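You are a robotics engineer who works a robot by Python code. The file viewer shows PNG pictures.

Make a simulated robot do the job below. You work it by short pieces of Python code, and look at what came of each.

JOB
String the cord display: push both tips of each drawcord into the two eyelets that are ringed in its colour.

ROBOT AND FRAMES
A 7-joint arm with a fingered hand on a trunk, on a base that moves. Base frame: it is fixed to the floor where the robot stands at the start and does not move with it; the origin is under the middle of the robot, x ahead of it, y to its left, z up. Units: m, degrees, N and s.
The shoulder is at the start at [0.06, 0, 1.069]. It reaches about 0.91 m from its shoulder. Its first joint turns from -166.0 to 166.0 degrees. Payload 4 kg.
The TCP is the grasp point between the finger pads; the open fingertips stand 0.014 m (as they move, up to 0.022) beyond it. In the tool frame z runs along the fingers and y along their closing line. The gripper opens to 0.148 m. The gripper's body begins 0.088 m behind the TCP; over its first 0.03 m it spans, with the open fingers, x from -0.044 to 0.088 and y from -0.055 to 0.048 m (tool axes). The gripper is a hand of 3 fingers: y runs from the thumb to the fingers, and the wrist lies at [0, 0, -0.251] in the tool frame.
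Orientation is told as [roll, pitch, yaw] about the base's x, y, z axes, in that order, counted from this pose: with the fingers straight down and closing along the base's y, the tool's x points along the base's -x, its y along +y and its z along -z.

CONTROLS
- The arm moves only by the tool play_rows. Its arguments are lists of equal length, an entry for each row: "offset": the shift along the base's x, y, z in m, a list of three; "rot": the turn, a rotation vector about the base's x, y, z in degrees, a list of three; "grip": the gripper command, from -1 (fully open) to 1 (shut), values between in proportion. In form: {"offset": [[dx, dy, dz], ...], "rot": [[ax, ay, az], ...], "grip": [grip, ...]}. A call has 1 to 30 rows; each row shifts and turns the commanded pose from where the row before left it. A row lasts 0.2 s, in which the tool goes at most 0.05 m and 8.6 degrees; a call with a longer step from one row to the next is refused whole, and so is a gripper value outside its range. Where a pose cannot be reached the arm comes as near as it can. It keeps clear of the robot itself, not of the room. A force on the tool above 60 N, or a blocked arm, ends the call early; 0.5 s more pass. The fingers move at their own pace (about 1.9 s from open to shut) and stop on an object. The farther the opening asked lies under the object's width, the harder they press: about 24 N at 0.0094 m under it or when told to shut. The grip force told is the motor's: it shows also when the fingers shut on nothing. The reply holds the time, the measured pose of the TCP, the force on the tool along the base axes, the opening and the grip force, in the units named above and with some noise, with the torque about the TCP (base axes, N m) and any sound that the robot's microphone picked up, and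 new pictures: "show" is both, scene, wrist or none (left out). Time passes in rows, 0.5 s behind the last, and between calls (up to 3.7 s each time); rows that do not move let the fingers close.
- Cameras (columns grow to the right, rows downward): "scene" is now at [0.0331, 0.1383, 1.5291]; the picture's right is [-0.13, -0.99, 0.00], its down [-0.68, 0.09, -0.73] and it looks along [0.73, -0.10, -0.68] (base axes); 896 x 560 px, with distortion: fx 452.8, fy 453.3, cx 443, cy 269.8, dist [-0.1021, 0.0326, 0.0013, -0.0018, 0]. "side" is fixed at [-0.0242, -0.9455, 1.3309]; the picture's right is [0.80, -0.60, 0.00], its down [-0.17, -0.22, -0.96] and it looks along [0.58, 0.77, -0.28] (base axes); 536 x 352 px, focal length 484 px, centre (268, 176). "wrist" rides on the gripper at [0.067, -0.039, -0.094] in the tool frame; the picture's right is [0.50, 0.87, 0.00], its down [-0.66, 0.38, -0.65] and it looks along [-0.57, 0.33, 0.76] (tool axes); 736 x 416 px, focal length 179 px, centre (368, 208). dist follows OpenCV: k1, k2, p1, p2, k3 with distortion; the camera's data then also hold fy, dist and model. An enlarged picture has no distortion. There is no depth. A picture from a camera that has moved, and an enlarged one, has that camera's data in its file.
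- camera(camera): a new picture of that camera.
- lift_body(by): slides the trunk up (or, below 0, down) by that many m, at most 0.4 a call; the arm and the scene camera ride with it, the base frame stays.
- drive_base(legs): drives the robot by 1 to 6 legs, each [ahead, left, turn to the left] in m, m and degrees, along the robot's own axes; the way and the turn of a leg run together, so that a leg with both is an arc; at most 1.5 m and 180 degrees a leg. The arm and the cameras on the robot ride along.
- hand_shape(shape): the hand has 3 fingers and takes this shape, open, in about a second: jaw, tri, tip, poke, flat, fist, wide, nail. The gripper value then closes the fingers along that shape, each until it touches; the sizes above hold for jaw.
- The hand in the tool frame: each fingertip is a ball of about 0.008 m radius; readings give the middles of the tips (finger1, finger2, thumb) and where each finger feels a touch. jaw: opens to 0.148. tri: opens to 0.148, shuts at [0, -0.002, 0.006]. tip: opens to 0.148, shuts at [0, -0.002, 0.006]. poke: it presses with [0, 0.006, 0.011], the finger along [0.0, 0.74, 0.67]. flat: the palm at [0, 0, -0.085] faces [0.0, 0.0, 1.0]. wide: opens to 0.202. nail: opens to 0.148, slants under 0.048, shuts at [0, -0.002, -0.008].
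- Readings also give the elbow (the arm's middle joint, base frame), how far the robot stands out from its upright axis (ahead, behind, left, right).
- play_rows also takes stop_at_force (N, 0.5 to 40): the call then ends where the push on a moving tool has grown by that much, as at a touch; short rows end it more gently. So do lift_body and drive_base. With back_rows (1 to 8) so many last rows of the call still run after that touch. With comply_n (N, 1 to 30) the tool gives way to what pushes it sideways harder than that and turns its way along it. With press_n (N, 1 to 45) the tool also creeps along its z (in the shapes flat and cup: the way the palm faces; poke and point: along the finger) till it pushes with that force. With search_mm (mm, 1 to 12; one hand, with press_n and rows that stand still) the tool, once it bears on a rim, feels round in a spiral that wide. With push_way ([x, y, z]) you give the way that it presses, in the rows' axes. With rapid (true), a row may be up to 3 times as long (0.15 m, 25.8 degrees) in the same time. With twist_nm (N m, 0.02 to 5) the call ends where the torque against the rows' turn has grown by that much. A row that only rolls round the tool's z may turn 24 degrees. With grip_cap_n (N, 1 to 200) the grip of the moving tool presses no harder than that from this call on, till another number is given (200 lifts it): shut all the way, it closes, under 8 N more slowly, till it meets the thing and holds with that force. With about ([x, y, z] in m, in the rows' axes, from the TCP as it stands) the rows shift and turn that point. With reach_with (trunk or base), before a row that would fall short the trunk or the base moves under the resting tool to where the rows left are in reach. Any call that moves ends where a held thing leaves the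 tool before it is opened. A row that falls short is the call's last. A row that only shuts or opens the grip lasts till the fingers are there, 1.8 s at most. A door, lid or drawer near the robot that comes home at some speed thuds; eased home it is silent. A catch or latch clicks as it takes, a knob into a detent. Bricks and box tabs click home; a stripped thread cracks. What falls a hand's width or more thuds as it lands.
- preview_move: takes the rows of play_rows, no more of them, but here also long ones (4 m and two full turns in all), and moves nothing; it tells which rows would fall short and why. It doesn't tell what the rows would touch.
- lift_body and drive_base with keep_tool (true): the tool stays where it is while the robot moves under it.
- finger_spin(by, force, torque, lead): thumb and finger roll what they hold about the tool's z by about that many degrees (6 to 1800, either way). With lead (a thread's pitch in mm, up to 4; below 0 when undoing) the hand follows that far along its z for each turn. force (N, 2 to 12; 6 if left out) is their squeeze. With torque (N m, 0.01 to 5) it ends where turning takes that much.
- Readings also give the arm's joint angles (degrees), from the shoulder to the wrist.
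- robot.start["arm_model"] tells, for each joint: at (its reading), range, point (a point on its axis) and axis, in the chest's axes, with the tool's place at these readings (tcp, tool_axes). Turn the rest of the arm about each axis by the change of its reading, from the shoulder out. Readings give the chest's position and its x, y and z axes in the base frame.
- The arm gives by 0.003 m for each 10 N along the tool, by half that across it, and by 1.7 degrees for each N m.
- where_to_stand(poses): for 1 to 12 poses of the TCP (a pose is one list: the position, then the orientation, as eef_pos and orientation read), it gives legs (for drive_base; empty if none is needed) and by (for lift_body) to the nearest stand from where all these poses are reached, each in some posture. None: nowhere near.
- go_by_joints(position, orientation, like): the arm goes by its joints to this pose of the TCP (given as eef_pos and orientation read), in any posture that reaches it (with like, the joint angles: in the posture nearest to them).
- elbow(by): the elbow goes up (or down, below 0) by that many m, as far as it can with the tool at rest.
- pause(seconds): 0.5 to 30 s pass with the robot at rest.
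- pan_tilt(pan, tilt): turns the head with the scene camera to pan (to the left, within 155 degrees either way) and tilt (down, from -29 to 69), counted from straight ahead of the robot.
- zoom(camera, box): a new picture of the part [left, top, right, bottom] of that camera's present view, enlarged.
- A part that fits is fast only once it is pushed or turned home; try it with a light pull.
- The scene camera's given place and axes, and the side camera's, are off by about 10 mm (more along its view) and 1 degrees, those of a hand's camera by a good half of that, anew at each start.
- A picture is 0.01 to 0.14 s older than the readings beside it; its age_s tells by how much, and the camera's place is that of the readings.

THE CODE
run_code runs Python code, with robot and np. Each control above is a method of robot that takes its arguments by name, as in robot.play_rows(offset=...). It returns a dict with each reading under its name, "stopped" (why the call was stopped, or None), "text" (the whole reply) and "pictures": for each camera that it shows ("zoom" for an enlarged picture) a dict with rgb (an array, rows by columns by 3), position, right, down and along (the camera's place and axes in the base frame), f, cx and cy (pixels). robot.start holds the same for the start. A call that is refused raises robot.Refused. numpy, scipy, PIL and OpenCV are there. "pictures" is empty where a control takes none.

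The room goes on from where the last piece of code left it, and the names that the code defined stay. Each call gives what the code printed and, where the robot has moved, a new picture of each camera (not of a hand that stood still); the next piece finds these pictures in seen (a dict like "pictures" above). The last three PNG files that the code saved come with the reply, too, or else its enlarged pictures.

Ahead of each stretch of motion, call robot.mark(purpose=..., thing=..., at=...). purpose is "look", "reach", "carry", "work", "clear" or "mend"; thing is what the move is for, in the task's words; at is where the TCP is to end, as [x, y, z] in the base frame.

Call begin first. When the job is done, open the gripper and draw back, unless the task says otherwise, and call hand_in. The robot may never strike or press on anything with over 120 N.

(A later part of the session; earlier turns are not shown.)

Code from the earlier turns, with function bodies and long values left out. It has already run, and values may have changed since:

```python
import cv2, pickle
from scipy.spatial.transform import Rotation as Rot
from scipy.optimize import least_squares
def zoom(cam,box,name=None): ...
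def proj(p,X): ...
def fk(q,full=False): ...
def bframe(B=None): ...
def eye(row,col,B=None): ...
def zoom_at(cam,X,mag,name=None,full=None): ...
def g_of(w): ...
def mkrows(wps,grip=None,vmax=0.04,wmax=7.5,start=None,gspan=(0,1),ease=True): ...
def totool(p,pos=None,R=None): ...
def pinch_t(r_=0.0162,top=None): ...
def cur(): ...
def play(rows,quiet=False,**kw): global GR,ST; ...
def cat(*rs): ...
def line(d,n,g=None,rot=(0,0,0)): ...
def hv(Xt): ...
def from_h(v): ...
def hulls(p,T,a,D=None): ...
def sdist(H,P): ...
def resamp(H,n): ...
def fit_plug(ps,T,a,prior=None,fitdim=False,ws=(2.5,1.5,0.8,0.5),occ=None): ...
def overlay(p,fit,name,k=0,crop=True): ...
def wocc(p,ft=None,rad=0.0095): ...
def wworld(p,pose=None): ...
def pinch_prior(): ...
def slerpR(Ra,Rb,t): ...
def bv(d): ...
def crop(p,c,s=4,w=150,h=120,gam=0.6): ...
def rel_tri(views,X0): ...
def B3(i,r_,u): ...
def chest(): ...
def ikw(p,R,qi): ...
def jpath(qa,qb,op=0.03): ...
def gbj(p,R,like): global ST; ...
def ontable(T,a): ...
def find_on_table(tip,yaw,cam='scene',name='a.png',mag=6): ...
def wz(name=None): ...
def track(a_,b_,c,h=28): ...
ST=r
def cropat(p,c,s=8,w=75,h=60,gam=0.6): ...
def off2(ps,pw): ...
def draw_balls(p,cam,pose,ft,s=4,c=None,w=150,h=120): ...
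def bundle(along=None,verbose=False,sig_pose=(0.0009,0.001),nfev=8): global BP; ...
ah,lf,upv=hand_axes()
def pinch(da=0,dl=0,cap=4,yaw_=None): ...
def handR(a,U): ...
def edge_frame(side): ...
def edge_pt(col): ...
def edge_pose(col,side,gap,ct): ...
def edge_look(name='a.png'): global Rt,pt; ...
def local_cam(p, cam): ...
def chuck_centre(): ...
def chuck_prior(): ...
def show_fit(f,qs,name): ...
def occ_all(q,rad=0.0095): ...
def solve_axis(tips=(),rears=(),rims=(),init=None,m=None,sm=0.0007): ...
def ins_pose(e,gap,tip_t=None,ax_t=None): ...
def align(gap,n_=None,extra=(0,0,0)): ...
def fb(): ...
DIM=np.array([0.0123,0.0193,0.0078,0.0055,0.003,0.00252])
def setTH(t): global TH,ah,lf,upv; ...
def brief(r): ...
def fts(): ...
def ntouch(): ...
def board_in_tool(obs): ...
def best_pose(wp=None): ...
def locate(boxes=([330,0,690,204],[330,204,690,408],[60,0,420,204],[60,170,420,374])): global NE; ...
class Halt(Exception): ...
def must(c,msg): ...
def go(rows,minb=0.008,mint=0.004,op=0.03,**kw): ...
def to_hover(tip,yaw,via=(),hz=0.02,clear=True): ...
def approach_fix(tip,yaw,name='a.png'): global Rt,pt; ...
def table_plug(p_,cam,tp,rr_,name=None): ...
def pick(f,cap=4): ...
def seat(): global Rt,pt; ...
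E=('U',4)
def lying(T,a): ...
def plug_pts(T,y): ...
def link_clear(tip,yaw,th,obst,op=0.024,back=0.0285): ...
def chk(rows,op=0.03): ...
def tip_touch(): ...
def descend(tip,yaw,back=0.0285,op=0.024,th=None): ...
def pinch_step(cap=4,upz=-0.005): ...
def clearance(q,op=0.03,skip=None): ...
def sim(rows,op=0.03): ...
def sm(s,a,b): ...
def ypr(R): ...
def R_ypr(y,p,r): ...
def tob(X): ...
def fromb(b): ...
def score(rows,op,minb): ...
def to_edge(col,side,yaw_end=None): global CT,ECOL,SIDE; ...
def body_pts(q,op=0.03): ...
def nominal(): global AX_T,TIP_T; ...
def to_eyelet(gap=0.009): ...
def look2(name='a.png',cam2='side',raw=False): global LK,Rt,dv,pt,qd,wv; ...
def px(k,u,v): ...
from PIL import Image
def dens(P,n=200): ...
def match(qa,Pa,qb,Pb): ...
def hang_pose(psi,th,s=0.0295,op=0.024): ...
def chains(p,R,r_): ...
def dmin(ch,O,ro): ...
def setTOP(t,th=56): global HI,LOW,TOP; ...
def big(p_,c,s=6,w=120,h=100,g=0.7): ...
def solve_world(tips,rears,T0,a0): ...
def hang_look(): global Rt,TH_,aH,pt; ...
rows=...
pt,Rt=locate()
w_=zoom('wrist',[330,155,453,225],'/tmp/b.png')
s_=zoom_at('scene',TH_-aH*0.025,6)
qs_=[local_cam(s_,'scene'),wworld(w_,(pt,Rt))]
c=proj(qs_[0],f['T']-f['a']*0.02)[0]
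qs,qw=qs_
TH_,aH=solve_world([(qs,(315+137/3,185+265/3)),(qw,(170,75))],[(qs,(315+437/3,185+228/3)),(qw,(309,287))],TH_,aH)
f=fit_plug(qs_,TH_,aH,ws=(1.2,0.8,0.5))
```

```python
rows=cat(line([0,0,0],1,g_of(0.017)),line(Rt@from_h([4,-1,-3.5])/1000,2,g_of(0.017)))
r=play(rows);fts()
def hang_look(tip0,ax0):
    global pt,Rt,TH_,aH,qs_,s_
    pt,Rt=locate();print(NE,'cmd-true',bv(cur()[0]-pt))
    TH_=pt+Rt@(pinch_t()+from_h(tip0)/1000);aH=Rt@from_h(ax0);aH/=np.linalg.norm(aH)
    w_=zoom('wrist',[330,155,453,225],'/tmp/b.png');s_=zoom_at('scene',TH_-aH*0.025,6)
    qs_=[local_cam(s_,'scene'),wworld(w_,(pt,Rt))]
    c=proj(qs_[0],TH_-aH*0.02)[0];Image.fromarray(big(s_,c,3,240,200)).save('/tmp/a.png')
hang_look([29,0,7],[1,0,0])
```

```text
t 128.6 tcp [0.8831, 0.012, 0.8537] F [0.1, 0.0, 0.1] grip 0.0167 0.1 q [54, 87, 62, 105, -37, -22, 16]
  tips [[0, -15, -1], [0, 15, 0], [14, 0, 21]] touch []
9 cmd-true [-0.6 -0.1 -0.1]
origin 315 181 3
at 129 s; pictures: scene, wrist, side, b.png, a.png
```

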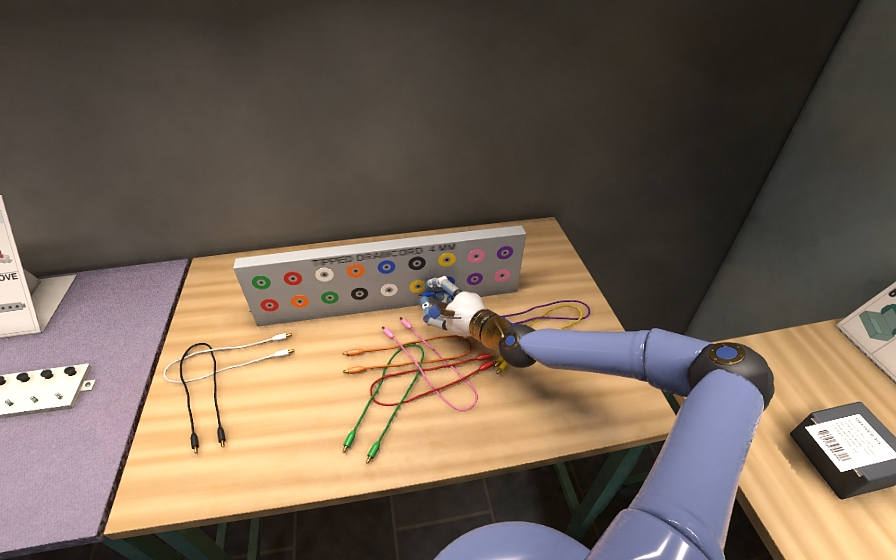

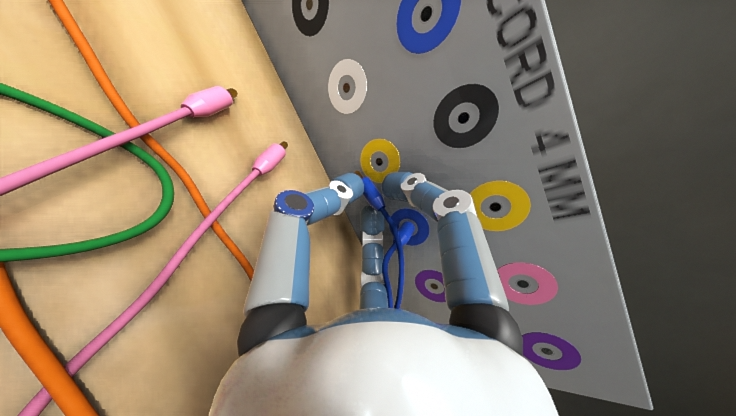

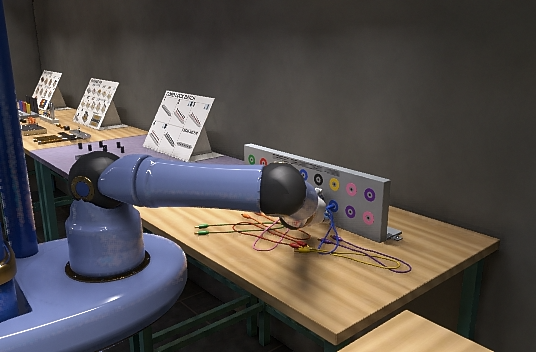

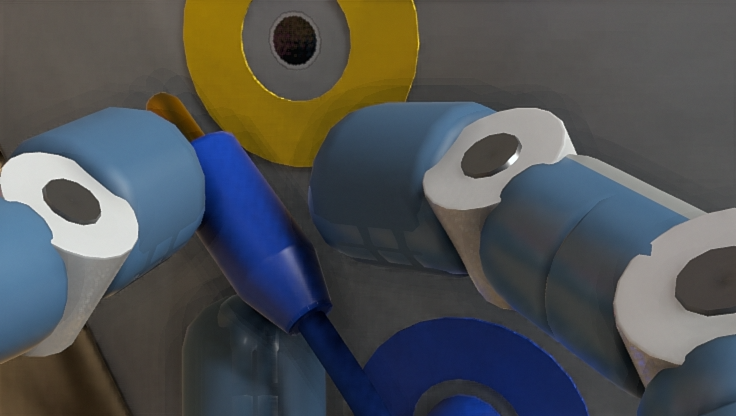

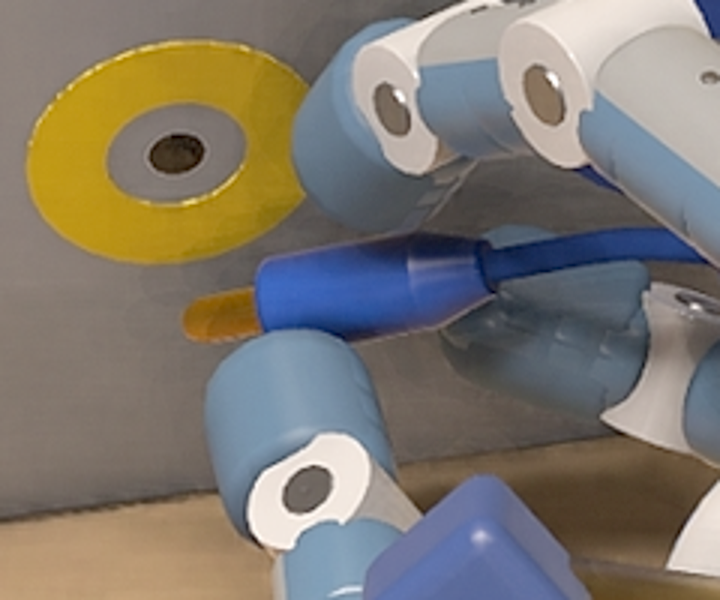

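```python
qs,qw=qs_
TH_,aH=solve_world([(qs,(315+182/3,181+321/3)),(qw,(154,95))],[(qs,(315+488/3,181+265/3)),(qw,(309,317))],TH_,aH)
f=fit_plug(qs_,TH_,aH,ws=(1.2,0.8,0.5));print(tob(f['T']),bv(f['a'])/1000,f['n'],f['inl'],'grip',tob(f['T']-f['a']*0.0295))
print('in hand',[hv(Rt.T@(f['T']-f['a']*s-pt)) for s in(0,0.0123,0.029,0.0394)])
print('in hand (clicks)',[hv(Rt.T@(TH_-aH*s-pt)) for s in(0,0.0123,0.029,0.0394)])
print('balls',[tob(pt+Rt@x).round(4) for x in np.array(ST['fingertips'])])
Image.fromarray(np.hstack([overlay(q,f,None,k)[:480,:600] for k,q in enumerate(qs_)])).resize((900,360)).save('/tmp/a.png')
```

```text
tip [0.0101 0.0604 0.8409] axis [ 0.2723 -0.8934 -0.3574] grip pt [0.0182 0.0868 0.8515] res [-0.  -0.   0.5  0.6  0.  -0.2 -0.2 -0.2  0.1]
[0.0094 0.0611 0.8402] [ 0.3434 -0.8404 -0.4193] 176 111 grip [0.0195 0.0859 0.8525]
in hand [array([33.3, -0.6,  6.7]), array([21. , -0.3,  6. ]), array([ 4.3, -0. ,  5. ]), array([-6. ,  0.2,  4.4])]
in hand (clicks) [array([33.2, -1.5,  7.4]), array([21.1, -0.3,  5.8]), array([4.6, 1.3, 3.7]), array([-5.7,  2.3,  2.3])]
balls [array([0.0155, 0.0842, 0.8686]), array([0.0161, 0.0973, 0.8418]), array([0.0302, 0.0719, 0.845 ])]
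at 129 s; pictures: a.png
```

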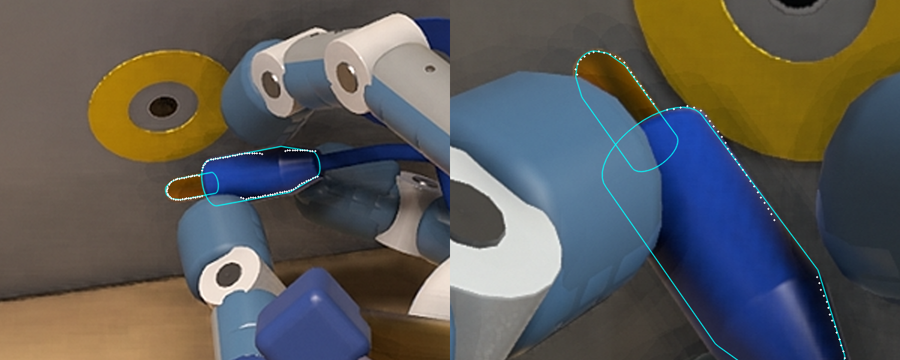

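```python
rows=cat(line(Rt@from_h([5.3,0,-0.7])/1000,2,g_of(0.017)),line([0,0,0],1,g_of(0.017)),line([0,0,0],1,1.0),line([0,0,0],1,1.0))
r=play(rows,grip_cap_n=5);print([hv(np.array(x)) for x in ST['fingertips']],[hv(np.array(x)) for x in ST['touch'] if x is not None and not isinstance(x,str)])
hang_look([29,0,2],[1,0,-0.1])
```

```text
t 130.2 tcp [0.8859, 0.0159, 0.8508] F [0.3, -0.3, -0.2] grip 0.0074 5.6 q [53, 87, 62, 104, -37, -22, 16]
[array([  1. , -11.7,   1.4]), array([ 1.7, 11.3,  1.4]), array([ 9.8,  0.1, 15.7])] [array([ 2. , -6. ,  2.5]), array([1. , 5.7, 2.6]), array([ 9.6,  0.2, 10.3])]
10 cmd-true [-0.4 -0.1  0. ]
origin 316 181 3
at 130 s; pictures: scene, wrist, side, b.png, a.png
```

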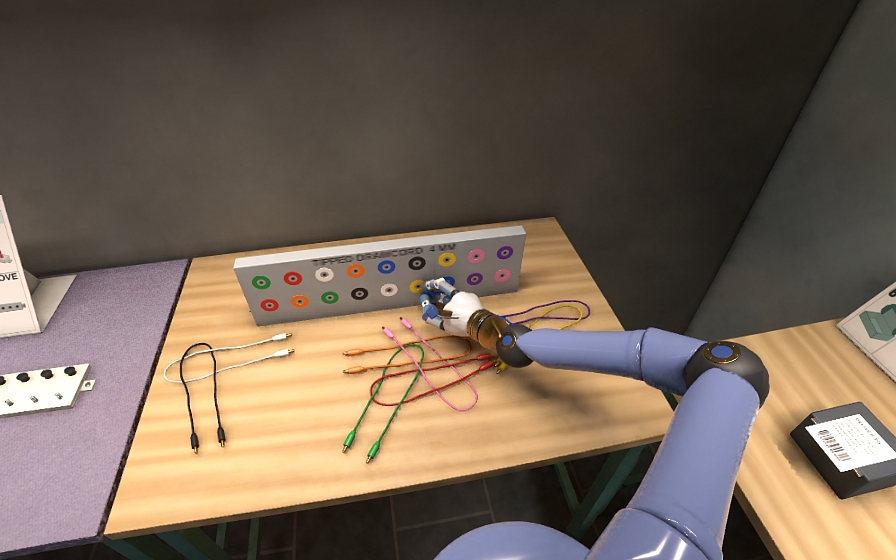

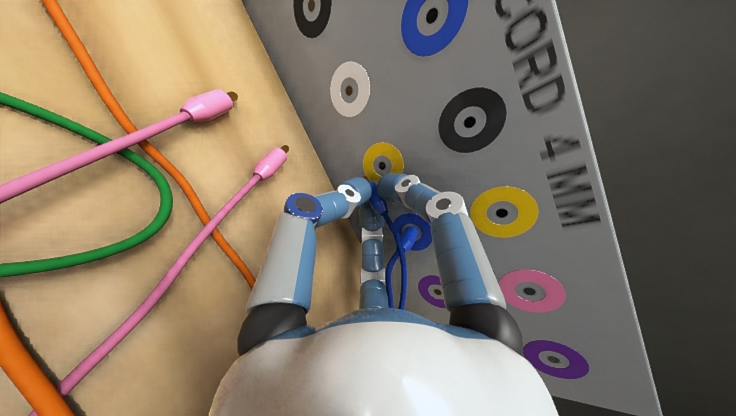

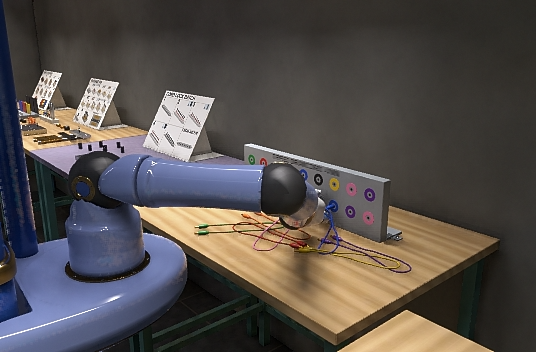

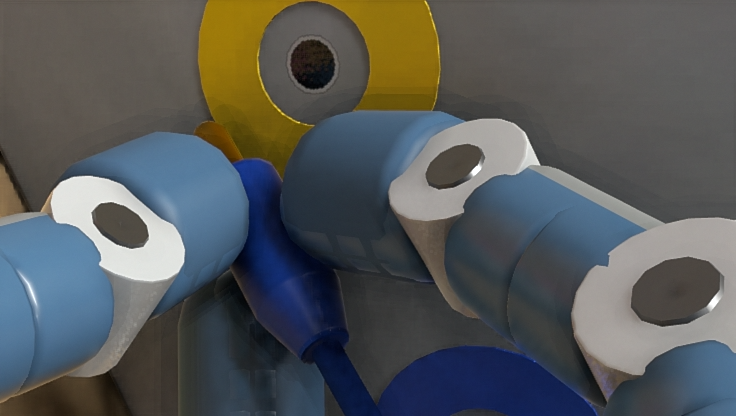

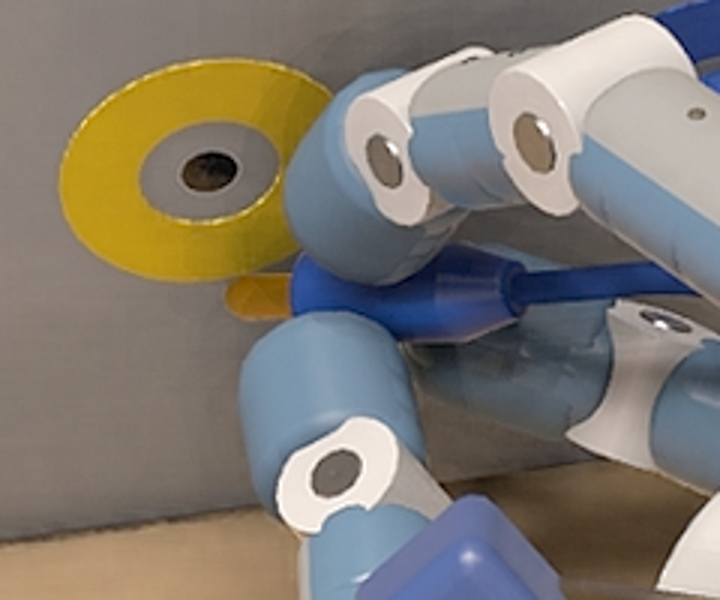

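```python
qs,qw=qs_
TH_,aH=solve_world([(qs,(316+225/3,181+298/3)),(qw,(203,123))],[(qs,(316+517/3,181+289/3)),(qw,(325,345))],TH_,aH)
f=fit_plug(qs_,TH_,aH,ws=(1.2,0.8,0.5));print(tob(f['T']),bv(f['a'])/1000,f['n'],f['inl'],'grip',tob(f['T']-f['a']*0.0295))
print('in hand',[hv(Rt.T@(f['T']-f['a']*s-pt)) for s in(0,0.0123,0.029,0.0394)])
print('in hand (clicks)',[hv(Rt.T@(TH_-aH*s-pt)) for s in(0,0.0123,0.029,0.0394)])
print('balls',[tob(pt+Rt@x).round(4) for x in np.array(ST['fingertips'])])
Image.fromarray(np.hstack([overlay(q,f,None,k)[:480,:600] for k,q in enumerate(qs_)])).resize((900,360)).save('/tmp/a.png')
```

```text
tip [0.0044 0.0626 0.842 ] axis [ 0.4575 -0.8182 -0.3481] grip pt [0.0179 0.0868 0.8523] res [ 0.   0.1  0.2  0.2 -0.1 -0.3 -0.2 -0.1  0.3]
[0.0035 0.0636 0.8411] [ 0.5022 -0.7602 -0.4123] 74 56 grip [0.0183 0.0861 0.8533]
in hand [array([27.8, -0.3,  0.6]), array([15.6, -0.4,  2.1]), array([-0.9, -0.6,  4.1]), array([-11.3,  -0.8,   5.3])]
in hand (clicks) [array([27.9, -1.5,  1.7]), array([15.7, -0.7,  2.5]), array([-0.9,  0.5,  3.7]), array([-11.3,   1.3,   4.4])]
balls [array([0.0148, 0.08  , 0.8626]), array([0.0146, 0.09  , 0.8419]), array([0.0245, 0.0732, 0.8457])]
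at 130 s; pictures: a.png
```

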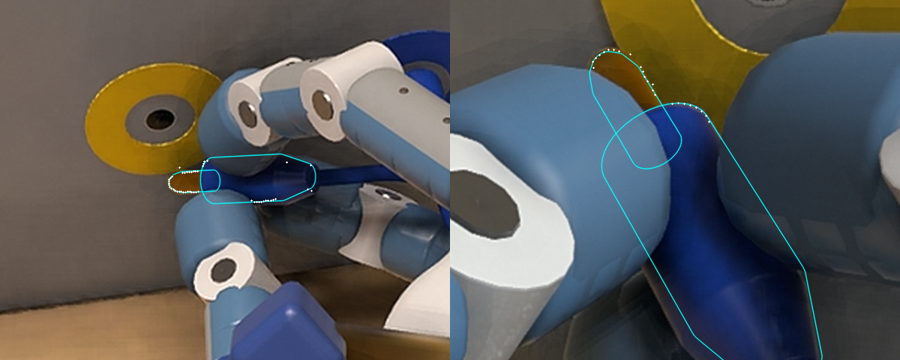

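```python
def con(): print('  centres',[hv(np.array(x)).tolist() for x in ST['fingertips']],'contacts',[hv(np.array(x)).tolist() for x in ST.get('touch',[]) if isinstance(x,(list,tuple))])
robot.mark(purpose='carry',thing='blue drawcord tip',at=(eye(*E)-0.03*bframe()[0]).tolist())
rows=cat(line(B3(-6,0,0),2,1.0),line(B3(-2,0,0),1,g_of(0.0035)),line(B3(-4,0,0),3,1.0))
r=play(rows,grip_cap_n=12);con()
hang_look([28,0,-3],[1,0,-0.25])
```

```text
t 132.0 tcp [0.8718, 0.0161, 0.8512] F [0.0, 0.0, 0.1] grip 0.006 11.9 q [54, 86, 61, 107, -36, -24, 16]
  centres [[1.0, -11.3, 1.5], [1.8, 11.0, 1.4], [9.1, 0.1, 14.9]] contacts [[1.5, -6.0, 2.6], [2.9, 5.0, 2.6], [8.0, -0.6, 9.8]]
10 cmd-true [ 0.4  1.1 -0.3]
origin 315 180 3
at 132 s; pictures: scene, wrist, side, b.png, a.png
```

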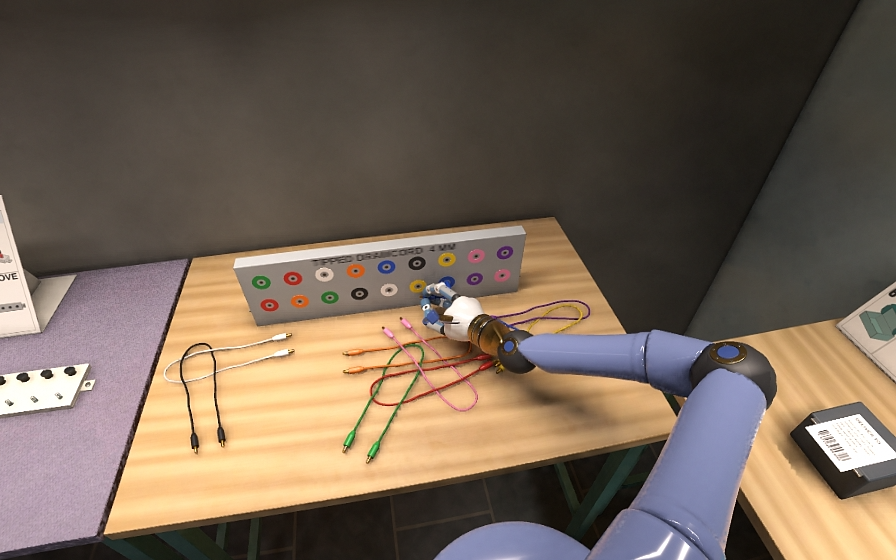

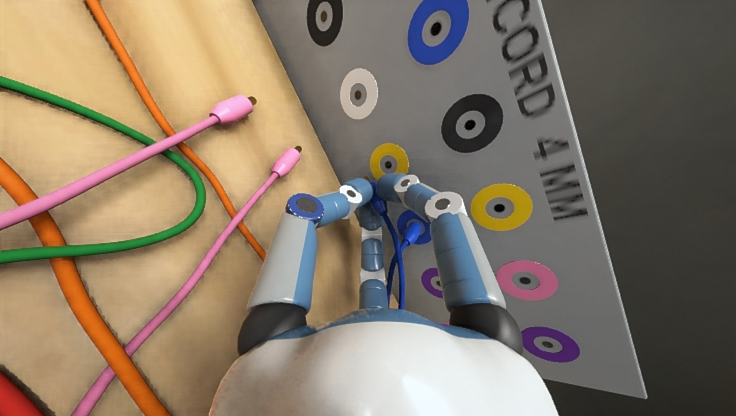

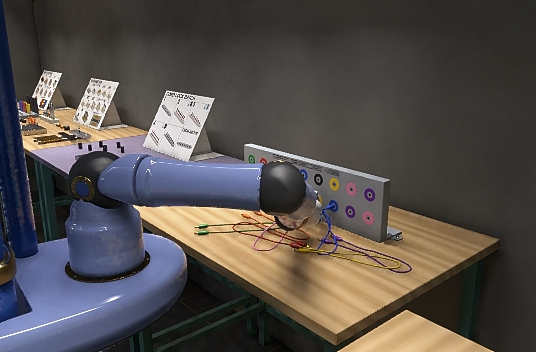

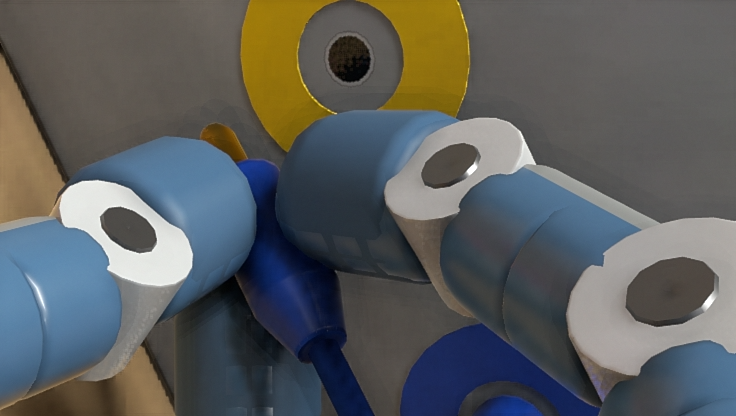

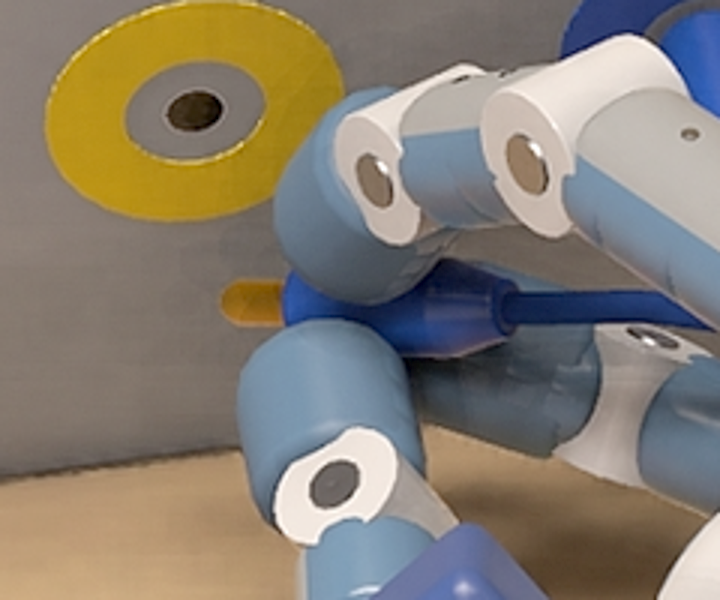

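```python
rows=cat(line(B3(-2,-1,0),1,g_of(0.0031)),line(B3(-6,-4,2),3,1.0))
r=play(rows,grip_cap_n=200);con()
hang_look([28,0,-3],[1,0,-0.25])
```

```text
t 133.3 tcp [0.8626, 0.0201, 0.8532] F [-0.3, 0.0, -0.7] grip 0.0063 23.8 q [54, 85, 61, 109, -36, -25, 15]
  centres [[1.1, -10.5, 3.1], [2.8, 9.9, 2.8], [9.2, -0.3, 14.3]] contacts [[2.6, -5.8, 3.8], [1.9, 5.9, 3.9], [7.9, 0.5, 8.9]]
9 cmd-true [0.5 0.4 0.4]
origin 316 180 3
at 133 s; pictures: scene, wrist, side, b.png, a.png
```

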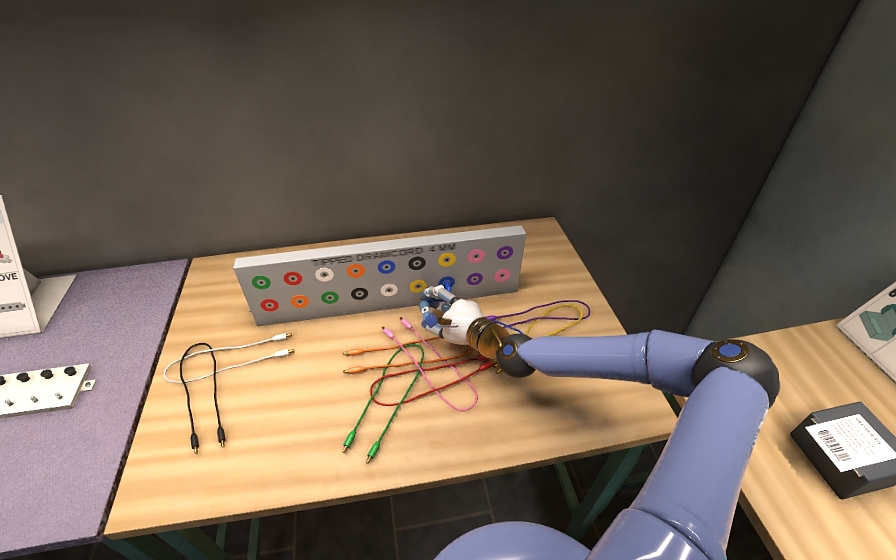

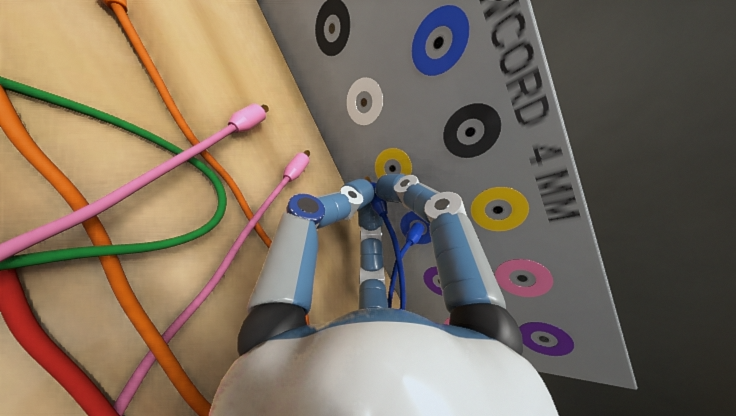

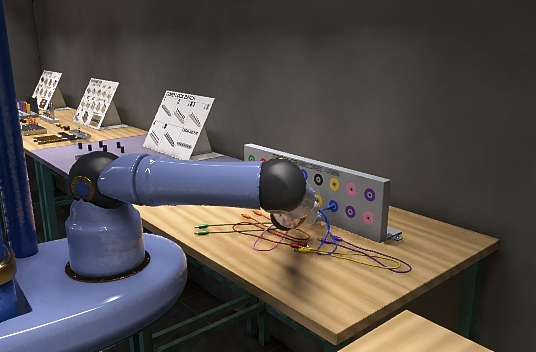

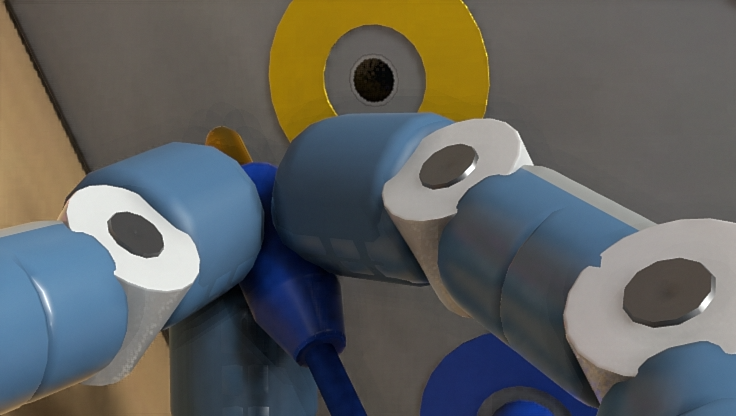

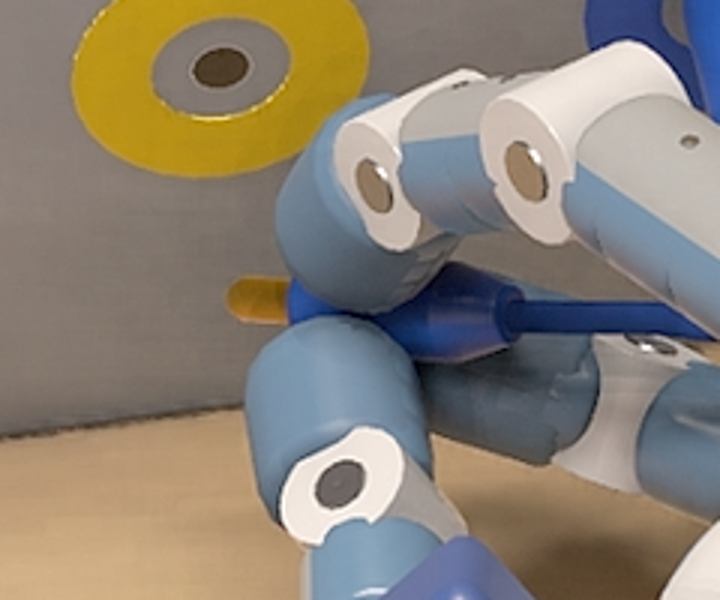

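```python
qs,qw=qs_
TH_,aH=solve_world([(qs,(316+227/3,180+301/3)),(qw,(216,128))],[(qs,(316+510/3,180+317/3)),(qw,(322,350))],TH_,aH)
print('in hand (clicks)',[hv(Rt.T@(TH_-aH*s-pt)) for s in(0,0.0123,0.029,0.0394)])
TIP_T=Rt.T@(TH_-pt);AX_T=Rt.T@aH;print(TIP_T,AX_T,np.degrees(np.arccos(AX_T[2])))
ROLL=0
def ins_pose(e,gap,tip_t=None,ax_t=None,roll=None):
    tip_t=TIP_T if tip_t is None else tip_t;ax_t=AX_T if ax_t is None else ax_t;roll=ROLL if roll is None else roll
    n,r_,u=bframe();u=u*np.cos(np.radians(roll))-r_*np.sin(np.radians(roll))     # roll>0: top leans left
    U_=upv-ax_t*(ax_t@upv);U_/=np.linalg.norm(U_)
    R=np.stack([n,np.cross(u,n),u],1)@np.stack([ax_t,np.cross(U_,ax_t),U_],0)
    return eye(*e)-gap*n-R@tip_t,R
p,R=cur();print(ypr(R))
for roll in(0,20,40,60,80):
    pi_,Ri=ins_pose(E,0.009,roll=roll)
    w=[(p+B3(-10,-28,8),slerpR(R,Ri,0.15)),(pi_+B3(-22,18,-22),slerpR(R,Ri,0.7)),(pi_+B3(-9,2,-2),Ri),(pi_,Ri)]
    rows=mkrows(w,vmax=0.025,wmax=7);o,Q=sim(rows,0.008);print(roll,len(o),o[:,:2].min(0).round(3),o[:,2].all(),Q[-1].round(),np.abs(Q[:,5]).min().round())
Image.new('RGB',(8,8)).save('/tmp/a.png')
```

```text
tip [0.0248 0.0586 0.8449] axis [ 0.536  -0.7736 -0.338 ] grip pt [0.0406 0.0814 0.8549] res [-0.   0.1  0.2  0.2 -0.1  0.  -0.1 -0.2 -0.1]
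in hand (clicks) [array([26.3, -2.1,  0.5]), array([14.2, -1.3,  2.5]), array([-2.2, -0.3,  5.1]), array([-12.5,   0.3,   6.8])]
[ 0.0021 -0.0071  0.0273] [ 0.0607 -0.419   0.9059] 25.048884175501588
[ 67.8989 -25.1542 101.4977]
0 20 [0.016 0.024] True [ 35. 115. 102. 114.  13. -80.  61.] 25.0
20 17 [0.016 0.026] True [ 29. 111. 100. 112.   9. -89.  49.] 25.0
40 15 [0.016 0.027] True [ 24. 108.  96. 108.   5. -96.  37.] 25.0
60 13 [0.016 0.027] True [  20.  105.   90.  104.   -0. -102.   26.] 25.0
80 11 [0.016 0.028] True [  17.  102.   83.  100.   -5. -105.   14.] 25.0
at 133 s; pictures: a.png
```

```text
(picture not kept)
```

```python
print(ST['elbow'])
qn=np.array(ST['joint angles']);c,Rc=chest()
for roll in(20,45,70):
  for seed in([0,45,15,100,0,-50,40],[10,55,35,100,0,-50,40]):
    pi_,Ri=ins_pose(E,0.022,roll=roll);qb,ok=ikw(pi_,Ri,np.array(seed,float));print(roll,qb.round(),ok,(c+Rc@fk(qb,True)[2][3]).round(2))
    P=[]
    for s in np.linspace(0,1,7):
        q=qn+(qb-qn)*s;p,R=fk(q);P.append((tob(c+Rc@(p+R@TIP_T))*1000).round().astype(int).tolist()+[round(clearance(q,0.008)[1]*1000)])
    print('   ',P)
Image.new('RGB',(8,8)).save('/tmp/a.png')
```

```text
[0.4717, -0.3232, 1.0749]
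20 [ 15.  53.  50. 114.  38. -64. 108.] True [ 0.53 -0.11  1.25]
    [[26, 58, 845, 27], [13, 36, 855, 28], [4, 20, 864, 32], [-1, 8, 874, 42], [-1, 1, 887, 56], [6, -1, 903, 76], [22, 0, 924, 100]]
20 [ 25.  68.  67. 114.  32. -74.  92.] True [ 0.55 -0.17  1.18]
    [[26, 58, 845, 27], [5, 42, 875, 43], [-9, 30, 897, 57], [-16, 20, 911, 70], [-13, 11, 919, 81], [-1, 5, 923, 91], [22, 0, 924, 100]]
45 [  3.  54.  43. 110.  44. -74.  88.] True [ 0.54 -0.06  1.24]
    [[26, 58, 845, 27], [10, 33, 846, 21], [-2, 15, 848, 19], [-8, 4, 854, 25], [-8, 0, 868, 38], [1, -1, 892, 59], [22, 0, 924, 89]]
45 [ 14.  66.  59. 110.  36. -84.  76.] True [ 0.56 -0.11  1.19]
    [[26, 58, 845, 27], [1, 40, 868, 38], [-16, 26, 884, 48], [-23, 15, 895, 56], [-20, 8, 904, 65], [-5, 3, 913, 76], [22, 0, 924, 89]]
70 [ -6.  58.  36. 105.  46. -85.  70.] True [ 0.54 -0.01  1.22]
    [[26, 58, 845, 27], [8, 30, 835, 13], [-6, 13, 829, 4], [-13, 5, 832, 6], [-13, 2, 848, 19], [-2, 1, 879, 44], [22, 0, 924, 80]]
70 [  4.  66.  50. 105.  37. -93.  60.] True [ 0.57 -0.06  1.18]
    [[26, 58, 845, 27], [-1, 37, 857, 30], [-19, 23, 865, 33], [-28, 13, 872, 38], [-24, 8, 883, 46], [-8, 4, 900, 60], [22, 0, 924, 80]]
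at 133 s; pictures: a.png
```

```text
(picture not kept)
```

```python
def nullmove(q,p,R,dz):
    c,Rc=chest();q=np.array(q,float);z0=fk(q,True)[2][3][2];Q=[q.copy()]
    for i in range(200):
        pp,RR,pts,axs=fk(q,True);J=np.vstack([np.cross(axs,pp-pts).T,0.3*axs.T]);nv=np.linalg.svd(J)[2][-1]
        g=fk(q+nv,True)[2][3][2]-pts[3][2];nv=nv*np.sign(g*dz)
        if abs(g)<2e-4 or abs(pts[3][2]-z0)>=abs(dz):break
        q,ok=ikw(p,R,q+2*nv);Q.append(q)
    return np.array(Q)
def simq(rows,q,op=0.03,start=None):
    p,R=cur() if start is None else start;out=[];Q=[q]
    for o,w_ in zip(rows['offset'],rows['rot']):
        p=p+o;R=Rot.from_rotvec(w_,degrees=True).as_matrix()@R;q,ok=ikw(p,R,q);out.append(clearance(q,op)+(ok,));Q.append(q)
    return np.array(out,float),np.array(Q)
p,R=cur()
for dz in(0.15,0.22,0.26):
    Qn=nullmove(qn,p,R,dz);print(dz,Qn[-1].round(),(c+Rc@fk(Qn[-1],True)[2][3]).round(2))
    for roll in(20,45,70):
        pi_,Ri=ins_pose(E,0.009,roll=roll)
        w=[(p+B3(-10,-28,8),slerpR(R,Ri,0.15)),(pi_+B3(-22,18,-22),slerpR(R,Ri,0.7)),(pi_+B3(-9,2,-2),Ri),(pi_,Ri)]
        rows=mkrows(w,vmax=0.025,wmax=7);o,Q=simq(rows,Qn[-1],0.008);print('  ',roll,len(o),o[:,:2].min(0).round(3),o[:,2].all(),Q[-1].round(),np.abs(Q[:,5]).min().round(),(c+Rc@fk(Q[-1],True)[2][3]).round(2))
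Image.new('RGB',(8,8)).save('/tmp/a.png')
```

```text
0.15 [ 11.  57.   5. 109. -44. -62.  73.] [ 0.55 -0.12  1.22]
   20 17 [0.016 0.026] True [ 13.  53.  48. 112.  38. -62. 108.] 62.0 [ 0.53 -0.11  1.25]
   45 15 [0.016 0.027] True [  4.  56.  44. 107.  44. -74.  86.] 62.0 [ 0.54 -0.06  1.23]
   70 12 [0.016 0.028] True [ -4.  60.  38. 102.  44. -85.  67.] 62.0 [ 0.55 -0.02  1.21]
0.22 [ 11.  57.   5. 109. -44. -62.  73.] [ 0.55 -0.12  1.22]
   20 17 [0.016 0.026] True [ 13.  53.  48. 112.  38. -62. 108.] 62.0 [ 0.53 -0.11  1.25]
   45 15 [0.016 0.027] True [  4.  56.  44. 107.  44. -74.  86.] 62.0 [ 0.54 -0.06  1.23]
   70 12 [0.016 0.028] True [ -4.  60.  38. 102.  44. -85.  67.] 62.0 [ 0.55 -0.02  1.21]
0.26 [ 11.  57.   5. 109. -44. -62.  73.] [ 0.55 -0.12  1.22]
   20 17 [0.016 0.026] True [ 13.  53.  48. 112.  38. -62. 108.] 62.0 [ 0.53 -0.11  1.25]
   45 15 [0.016 0.027] True [  4.  56.  44. 107.  44. -74.  86.] 62.0 [ 0.54 -0.06  1.23]
   70 12 [0.016 0.028] True [ -4.  60.  38. 102.  44. -85.  67.] 62.0 [ 0.55 -0.02  1.21]
at 133 s; pictures: a.png
```

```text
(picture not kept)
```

```python
ROLL=30;pi_,Ri=ins_pose(E,0.009)
robot.mark(purpose='carry',thing='blue drawcord tip',at=pi_.tolist())
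ST=robot.elbow(by=0.13);brief(ST);must(ntouch()==3,'lost')
p,R=cur()
w=[(p+B3(-10,-28,8),slerpR(R,Ri,0.15)),(pi_+B3(-22,18,-22),slerpR(R,Ri,0.7)),(pi_+B3(-9,2,-2),Ri),(pi_,Ri)]
go(mkrows(w,vmax=0.022,wmax=7),minb=0.003,op=0.008);con()
look2('/tmp/a.png')
```

```text
t 134.6 tcp [0.8646, 0.0184, 0.8537] F [0.6, -1.2, -0.8] grip 0.0055 24.0 q [27, 60, 24, 109, -47, -52, 61]
  rows 16 clear board 0.016 table 0.026 ik True min|q6| 53 end [21, 69, 66, 110, 33, -78, 83]
t 138.3 tcp [0.8662, 0.1007, 0.9288] F [-0.3, 0.3, -0.1] grip 0.0054 23.6 q [21, 68, 66, 110, 34, -77, 83]
  centres [[1.1, -10.5, 3.1], [2.2, 9.8, 1.4], [5.0, -0.4, 12.6]] contacts [[2.4, -7.2, 2.5], [1.3, 4.6, 2.6], [4.2, 0.1, 8.4]]
hole - tip [ 8.8 -1.1 -0.7] axis [ 1.     -0.0011 -0.0055] cmd-true [-0.2 -1.1 -0.9]
at 138 s; pictures: scene, wrist, side, a.png
```

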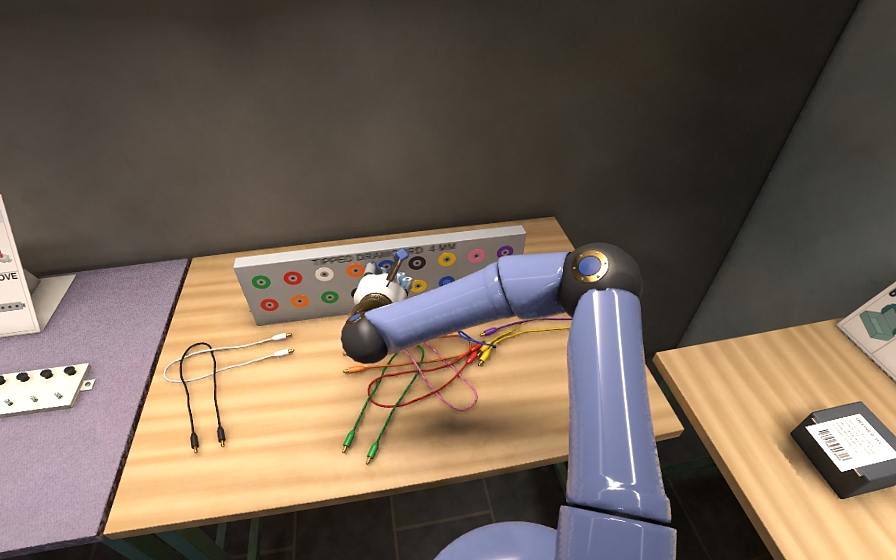

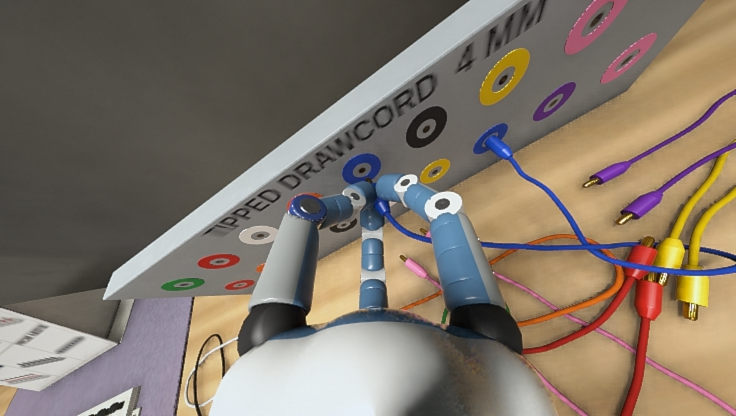

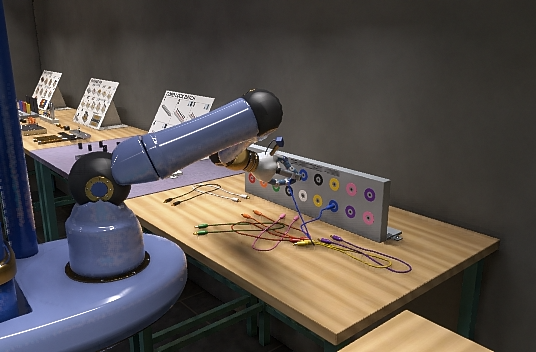

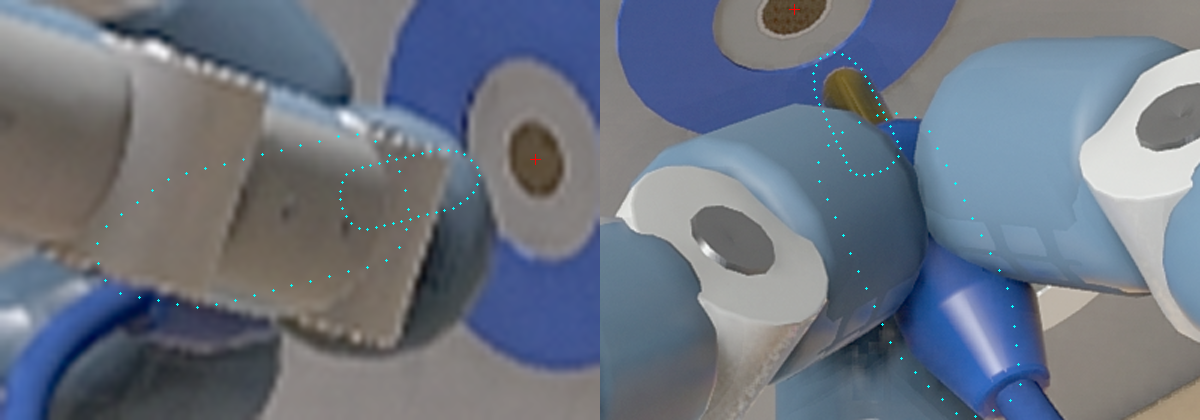

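```python
m=pinch_t()+from_h([2.5,-0.6,2.4])/1000
f=solve_axis(tips=[px(1,838,70)],rears=[px(1,1017,385)],m=m,init=np.r_[TIP_T*1000,AX_T[0]/AX_T[2],AX_T[1]/AX_T[2]],sm=0.0005)
print([hv(f['T']-f['a']*s) for s in(0,0.0123,0.029,0.0394)])
Tw=pt+Rt@f['T'];aw=Rt@f['a'];print('hole-tip',bv(eye(*E)-Tw),bv(aw)/1000)
ims=[]
for (q,o),p_,s,w,h in zip(LK,(dv,wv),(6,1.5),(100,400),(70,280)):
    c=proj(q,Tw-aw*0.022)[0];im,o=cropat(p_,c,s*1.2,w,h);im=np.ascontiguousarray(im)
    for H in hulls(q,Tw,aw):
        for u in resamp(H,40):cv2.circle(im,tuple(int(x) for x in (u-o[:2])*o[2]),1,(0,255,255),-1)
    ims.append(im[:500])
Image.fromarray(np.hstack(ims)).save('/tmp/a.png')
```

```text
tip [26.5 -1.2 -1.2] out 24.2 axis [ 0.0092 -0.441   0.8975] off z 26.2 yaw -0.5 pitch -7.8 sd [0.42 0.36 0.55 0.02 0.02] res 1.3
[array([26.5, -1.2, -1.2]), array([14.3, -1.1,  0.5]), array([-2.3, -0.9,  2.8]), array([-12.6,  -0.8,   4.2])]
hole-tip [ 8.5 -1.1  1.2] [ 0.9983 -0.0573 -0.0113]
at 138 s; pictures: a.png
```

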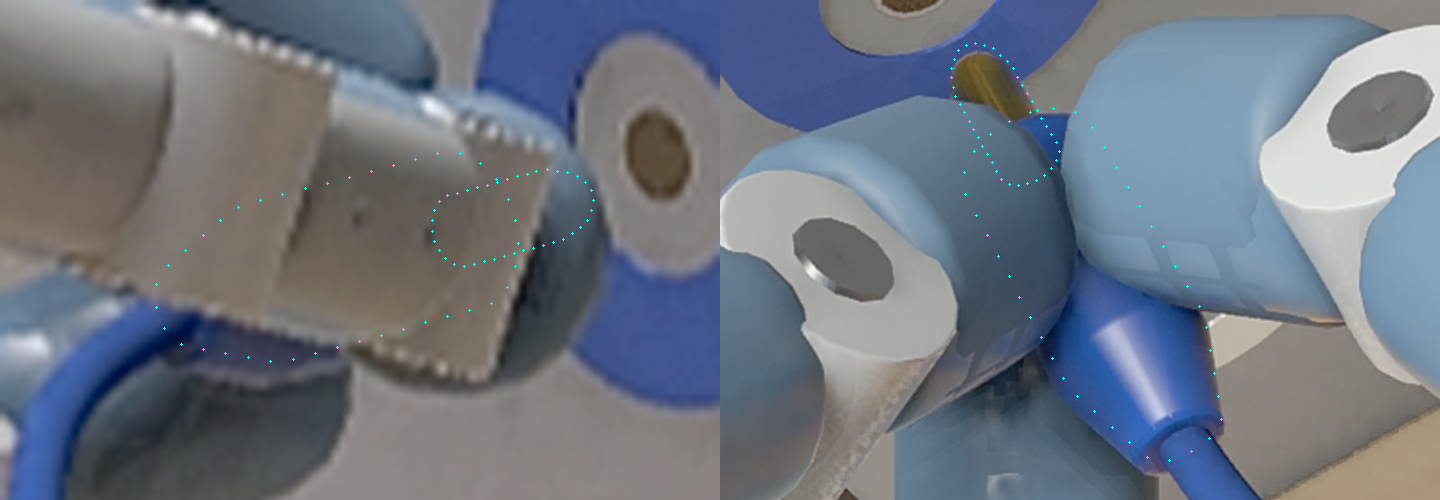

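```python
q_,o_=LK[0];c=proj(q_,Tw-aw*0.022)[0];_,o2=cropat(dv,c,7.2,100,70);qs2=totool(q_,pt,Rt)
sp=lambda u,v:(qs2,np.array([u,v])/7.2+o2[:2])
LT=DIM[:3].sum()
def res(x):
    T=x[:3]/1000;a=np.array([x[3],x[4],1.]);a/=np.linalg.norm(a);cc=T+a*((m-T)@a);o=[(cc-m)@lf/0.0005,(cc-m)@upv/0.0015]
    for (q,uv),X in((px(1,838,70),T),(px(1,1017,385),T-a*LT)):o+=list((proj(q,X)[0]-uv)/q['f']*np.linalg.norm(X-q['position'])/0.0003)
    for q,uv in(sp(270,383),sp(200,372),sp(335,366)):o+=[sdist(hulls(q,T,a)[0],np.array([uv],float))[0][0]/q['f']*1.4/0.0005]
    return np.array(o)
s=least_squares(res,np.r_[f['T']*1000,f['a'][:2]/f['a'][2]]);T_=s.x[:3]/1000;a_=np.r_[s.x[3:],1];a_/=np.linalg.norm(a_);print(s.fun.round(1),np.sqrt(np.diag(np.linalg.inv(s.jac.T@s.jac))).round(2))
print([hv(T_-a_*s) for s in(0,0.0123,0.029,0.0394)]);Tw=pt+Rt@T_;aw=Rt@a_;print('hole-tip',bv(eye(*E)-Tw),bv(aw)/1000)
ims=[]
for (q,o),p_,s,w,h in zip(LK,(dv,wv),(6,1.5),(100,400),(70,280)):
    c=proj(q,Tw-aw*0.022)[0];im,o=cropat(p_,c,s*1.2,w,h);im=np.ascontiguousarray(im)
    for H in hulls(q,Tw,aw):
        for u in resamp(H,40):cv2.circle(im,tuple(int(x) for x in (u-o[:2])*o[2]),1,(0,255,255),-1)
    ims.append(im[:500])
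Image.fromarray(np.hstack(ims)).save('/tmp/a.png')
```

```text
[ 0.7 -0.9 -0.  -0.2  0.3  0.2  0.5  0.4 -0.2] [0.4  0.36 0.49 0.01 0.02]
[array([27.1, -0.8, -1.9]), array([14.9, -0.5, -0.5]), array([-1.7, -0.2,  1.5]), array([-12. ,   0. ,   2.7])]
hole-tip [ 7.8 -1.   2. ] [ 0.9983 -0.0577  0.0107]
at 138 s; pictures: a.png
```

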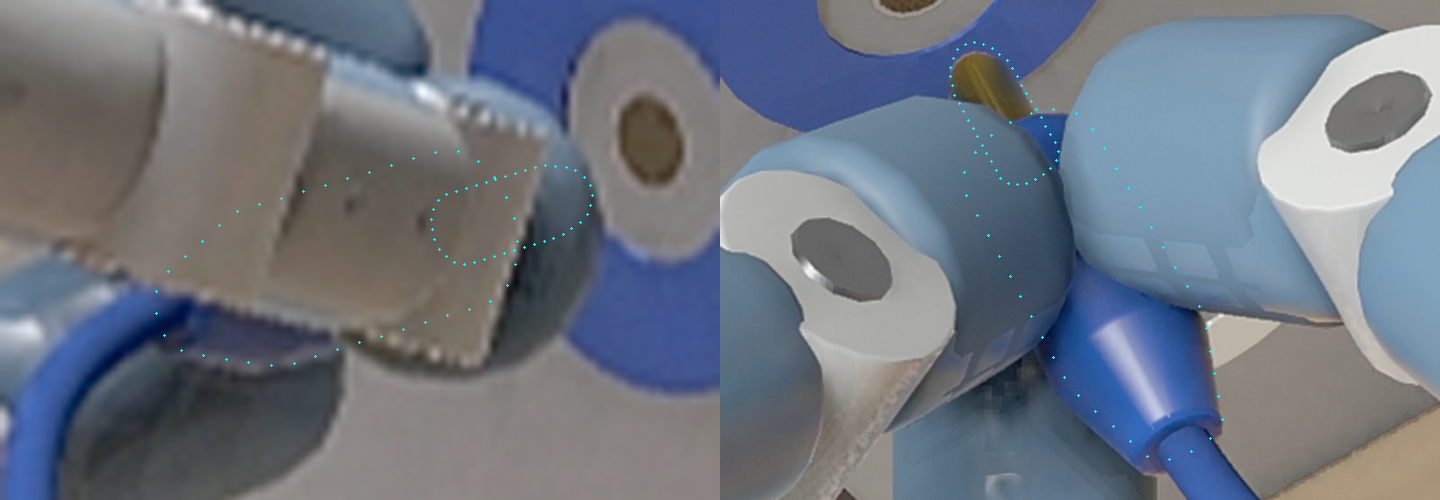

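```python
TIP_T,AX_T=T_-a_*0.0005-upv*0.0003,a_
robot.mark(purpose='work',thing='blue drawcord tip into the upper blue eyelet',at=ins_pose(E,-0.0125)[0].tolist())
rows=cat(align(0.003),line(B3(11,0,0),4))
r=play(rows,grip_cap_n=16,stop_at_force=7);con();print(fb())
look2('/tmp/a.png')
```

```text
t 140.1 tcp [0.8746, 0.1034, 0.9308] F [-1.9, -0.7, -0.2] grip 0.0051 16.7 q [18, 69, 66, 106, 37, -79, 82] stopped in row 7: the force on the tool changed by as much as was asked; the commanded pose now lies on the ro
cmd [0.8745 0.1045 0.9307]
  centres [[1.5, -11.3, 1.8], [2.2, 9.8, 1.4], [6.2, 0.1, 13.1]] contacts [[1.2, -5.4, 1.6], [1.9, 5.2, 1.6], [5.2, -0.2, 7.2]]
[-1.9  0.6 -0.2]
hole - tip [-0.8 -0.8  0.2] axis [1.     0.0013 0.002 ] cmd-true [-1.3 -2.  -0.8]
at 140 s; pictures: scene, wrist, side, a.png
```

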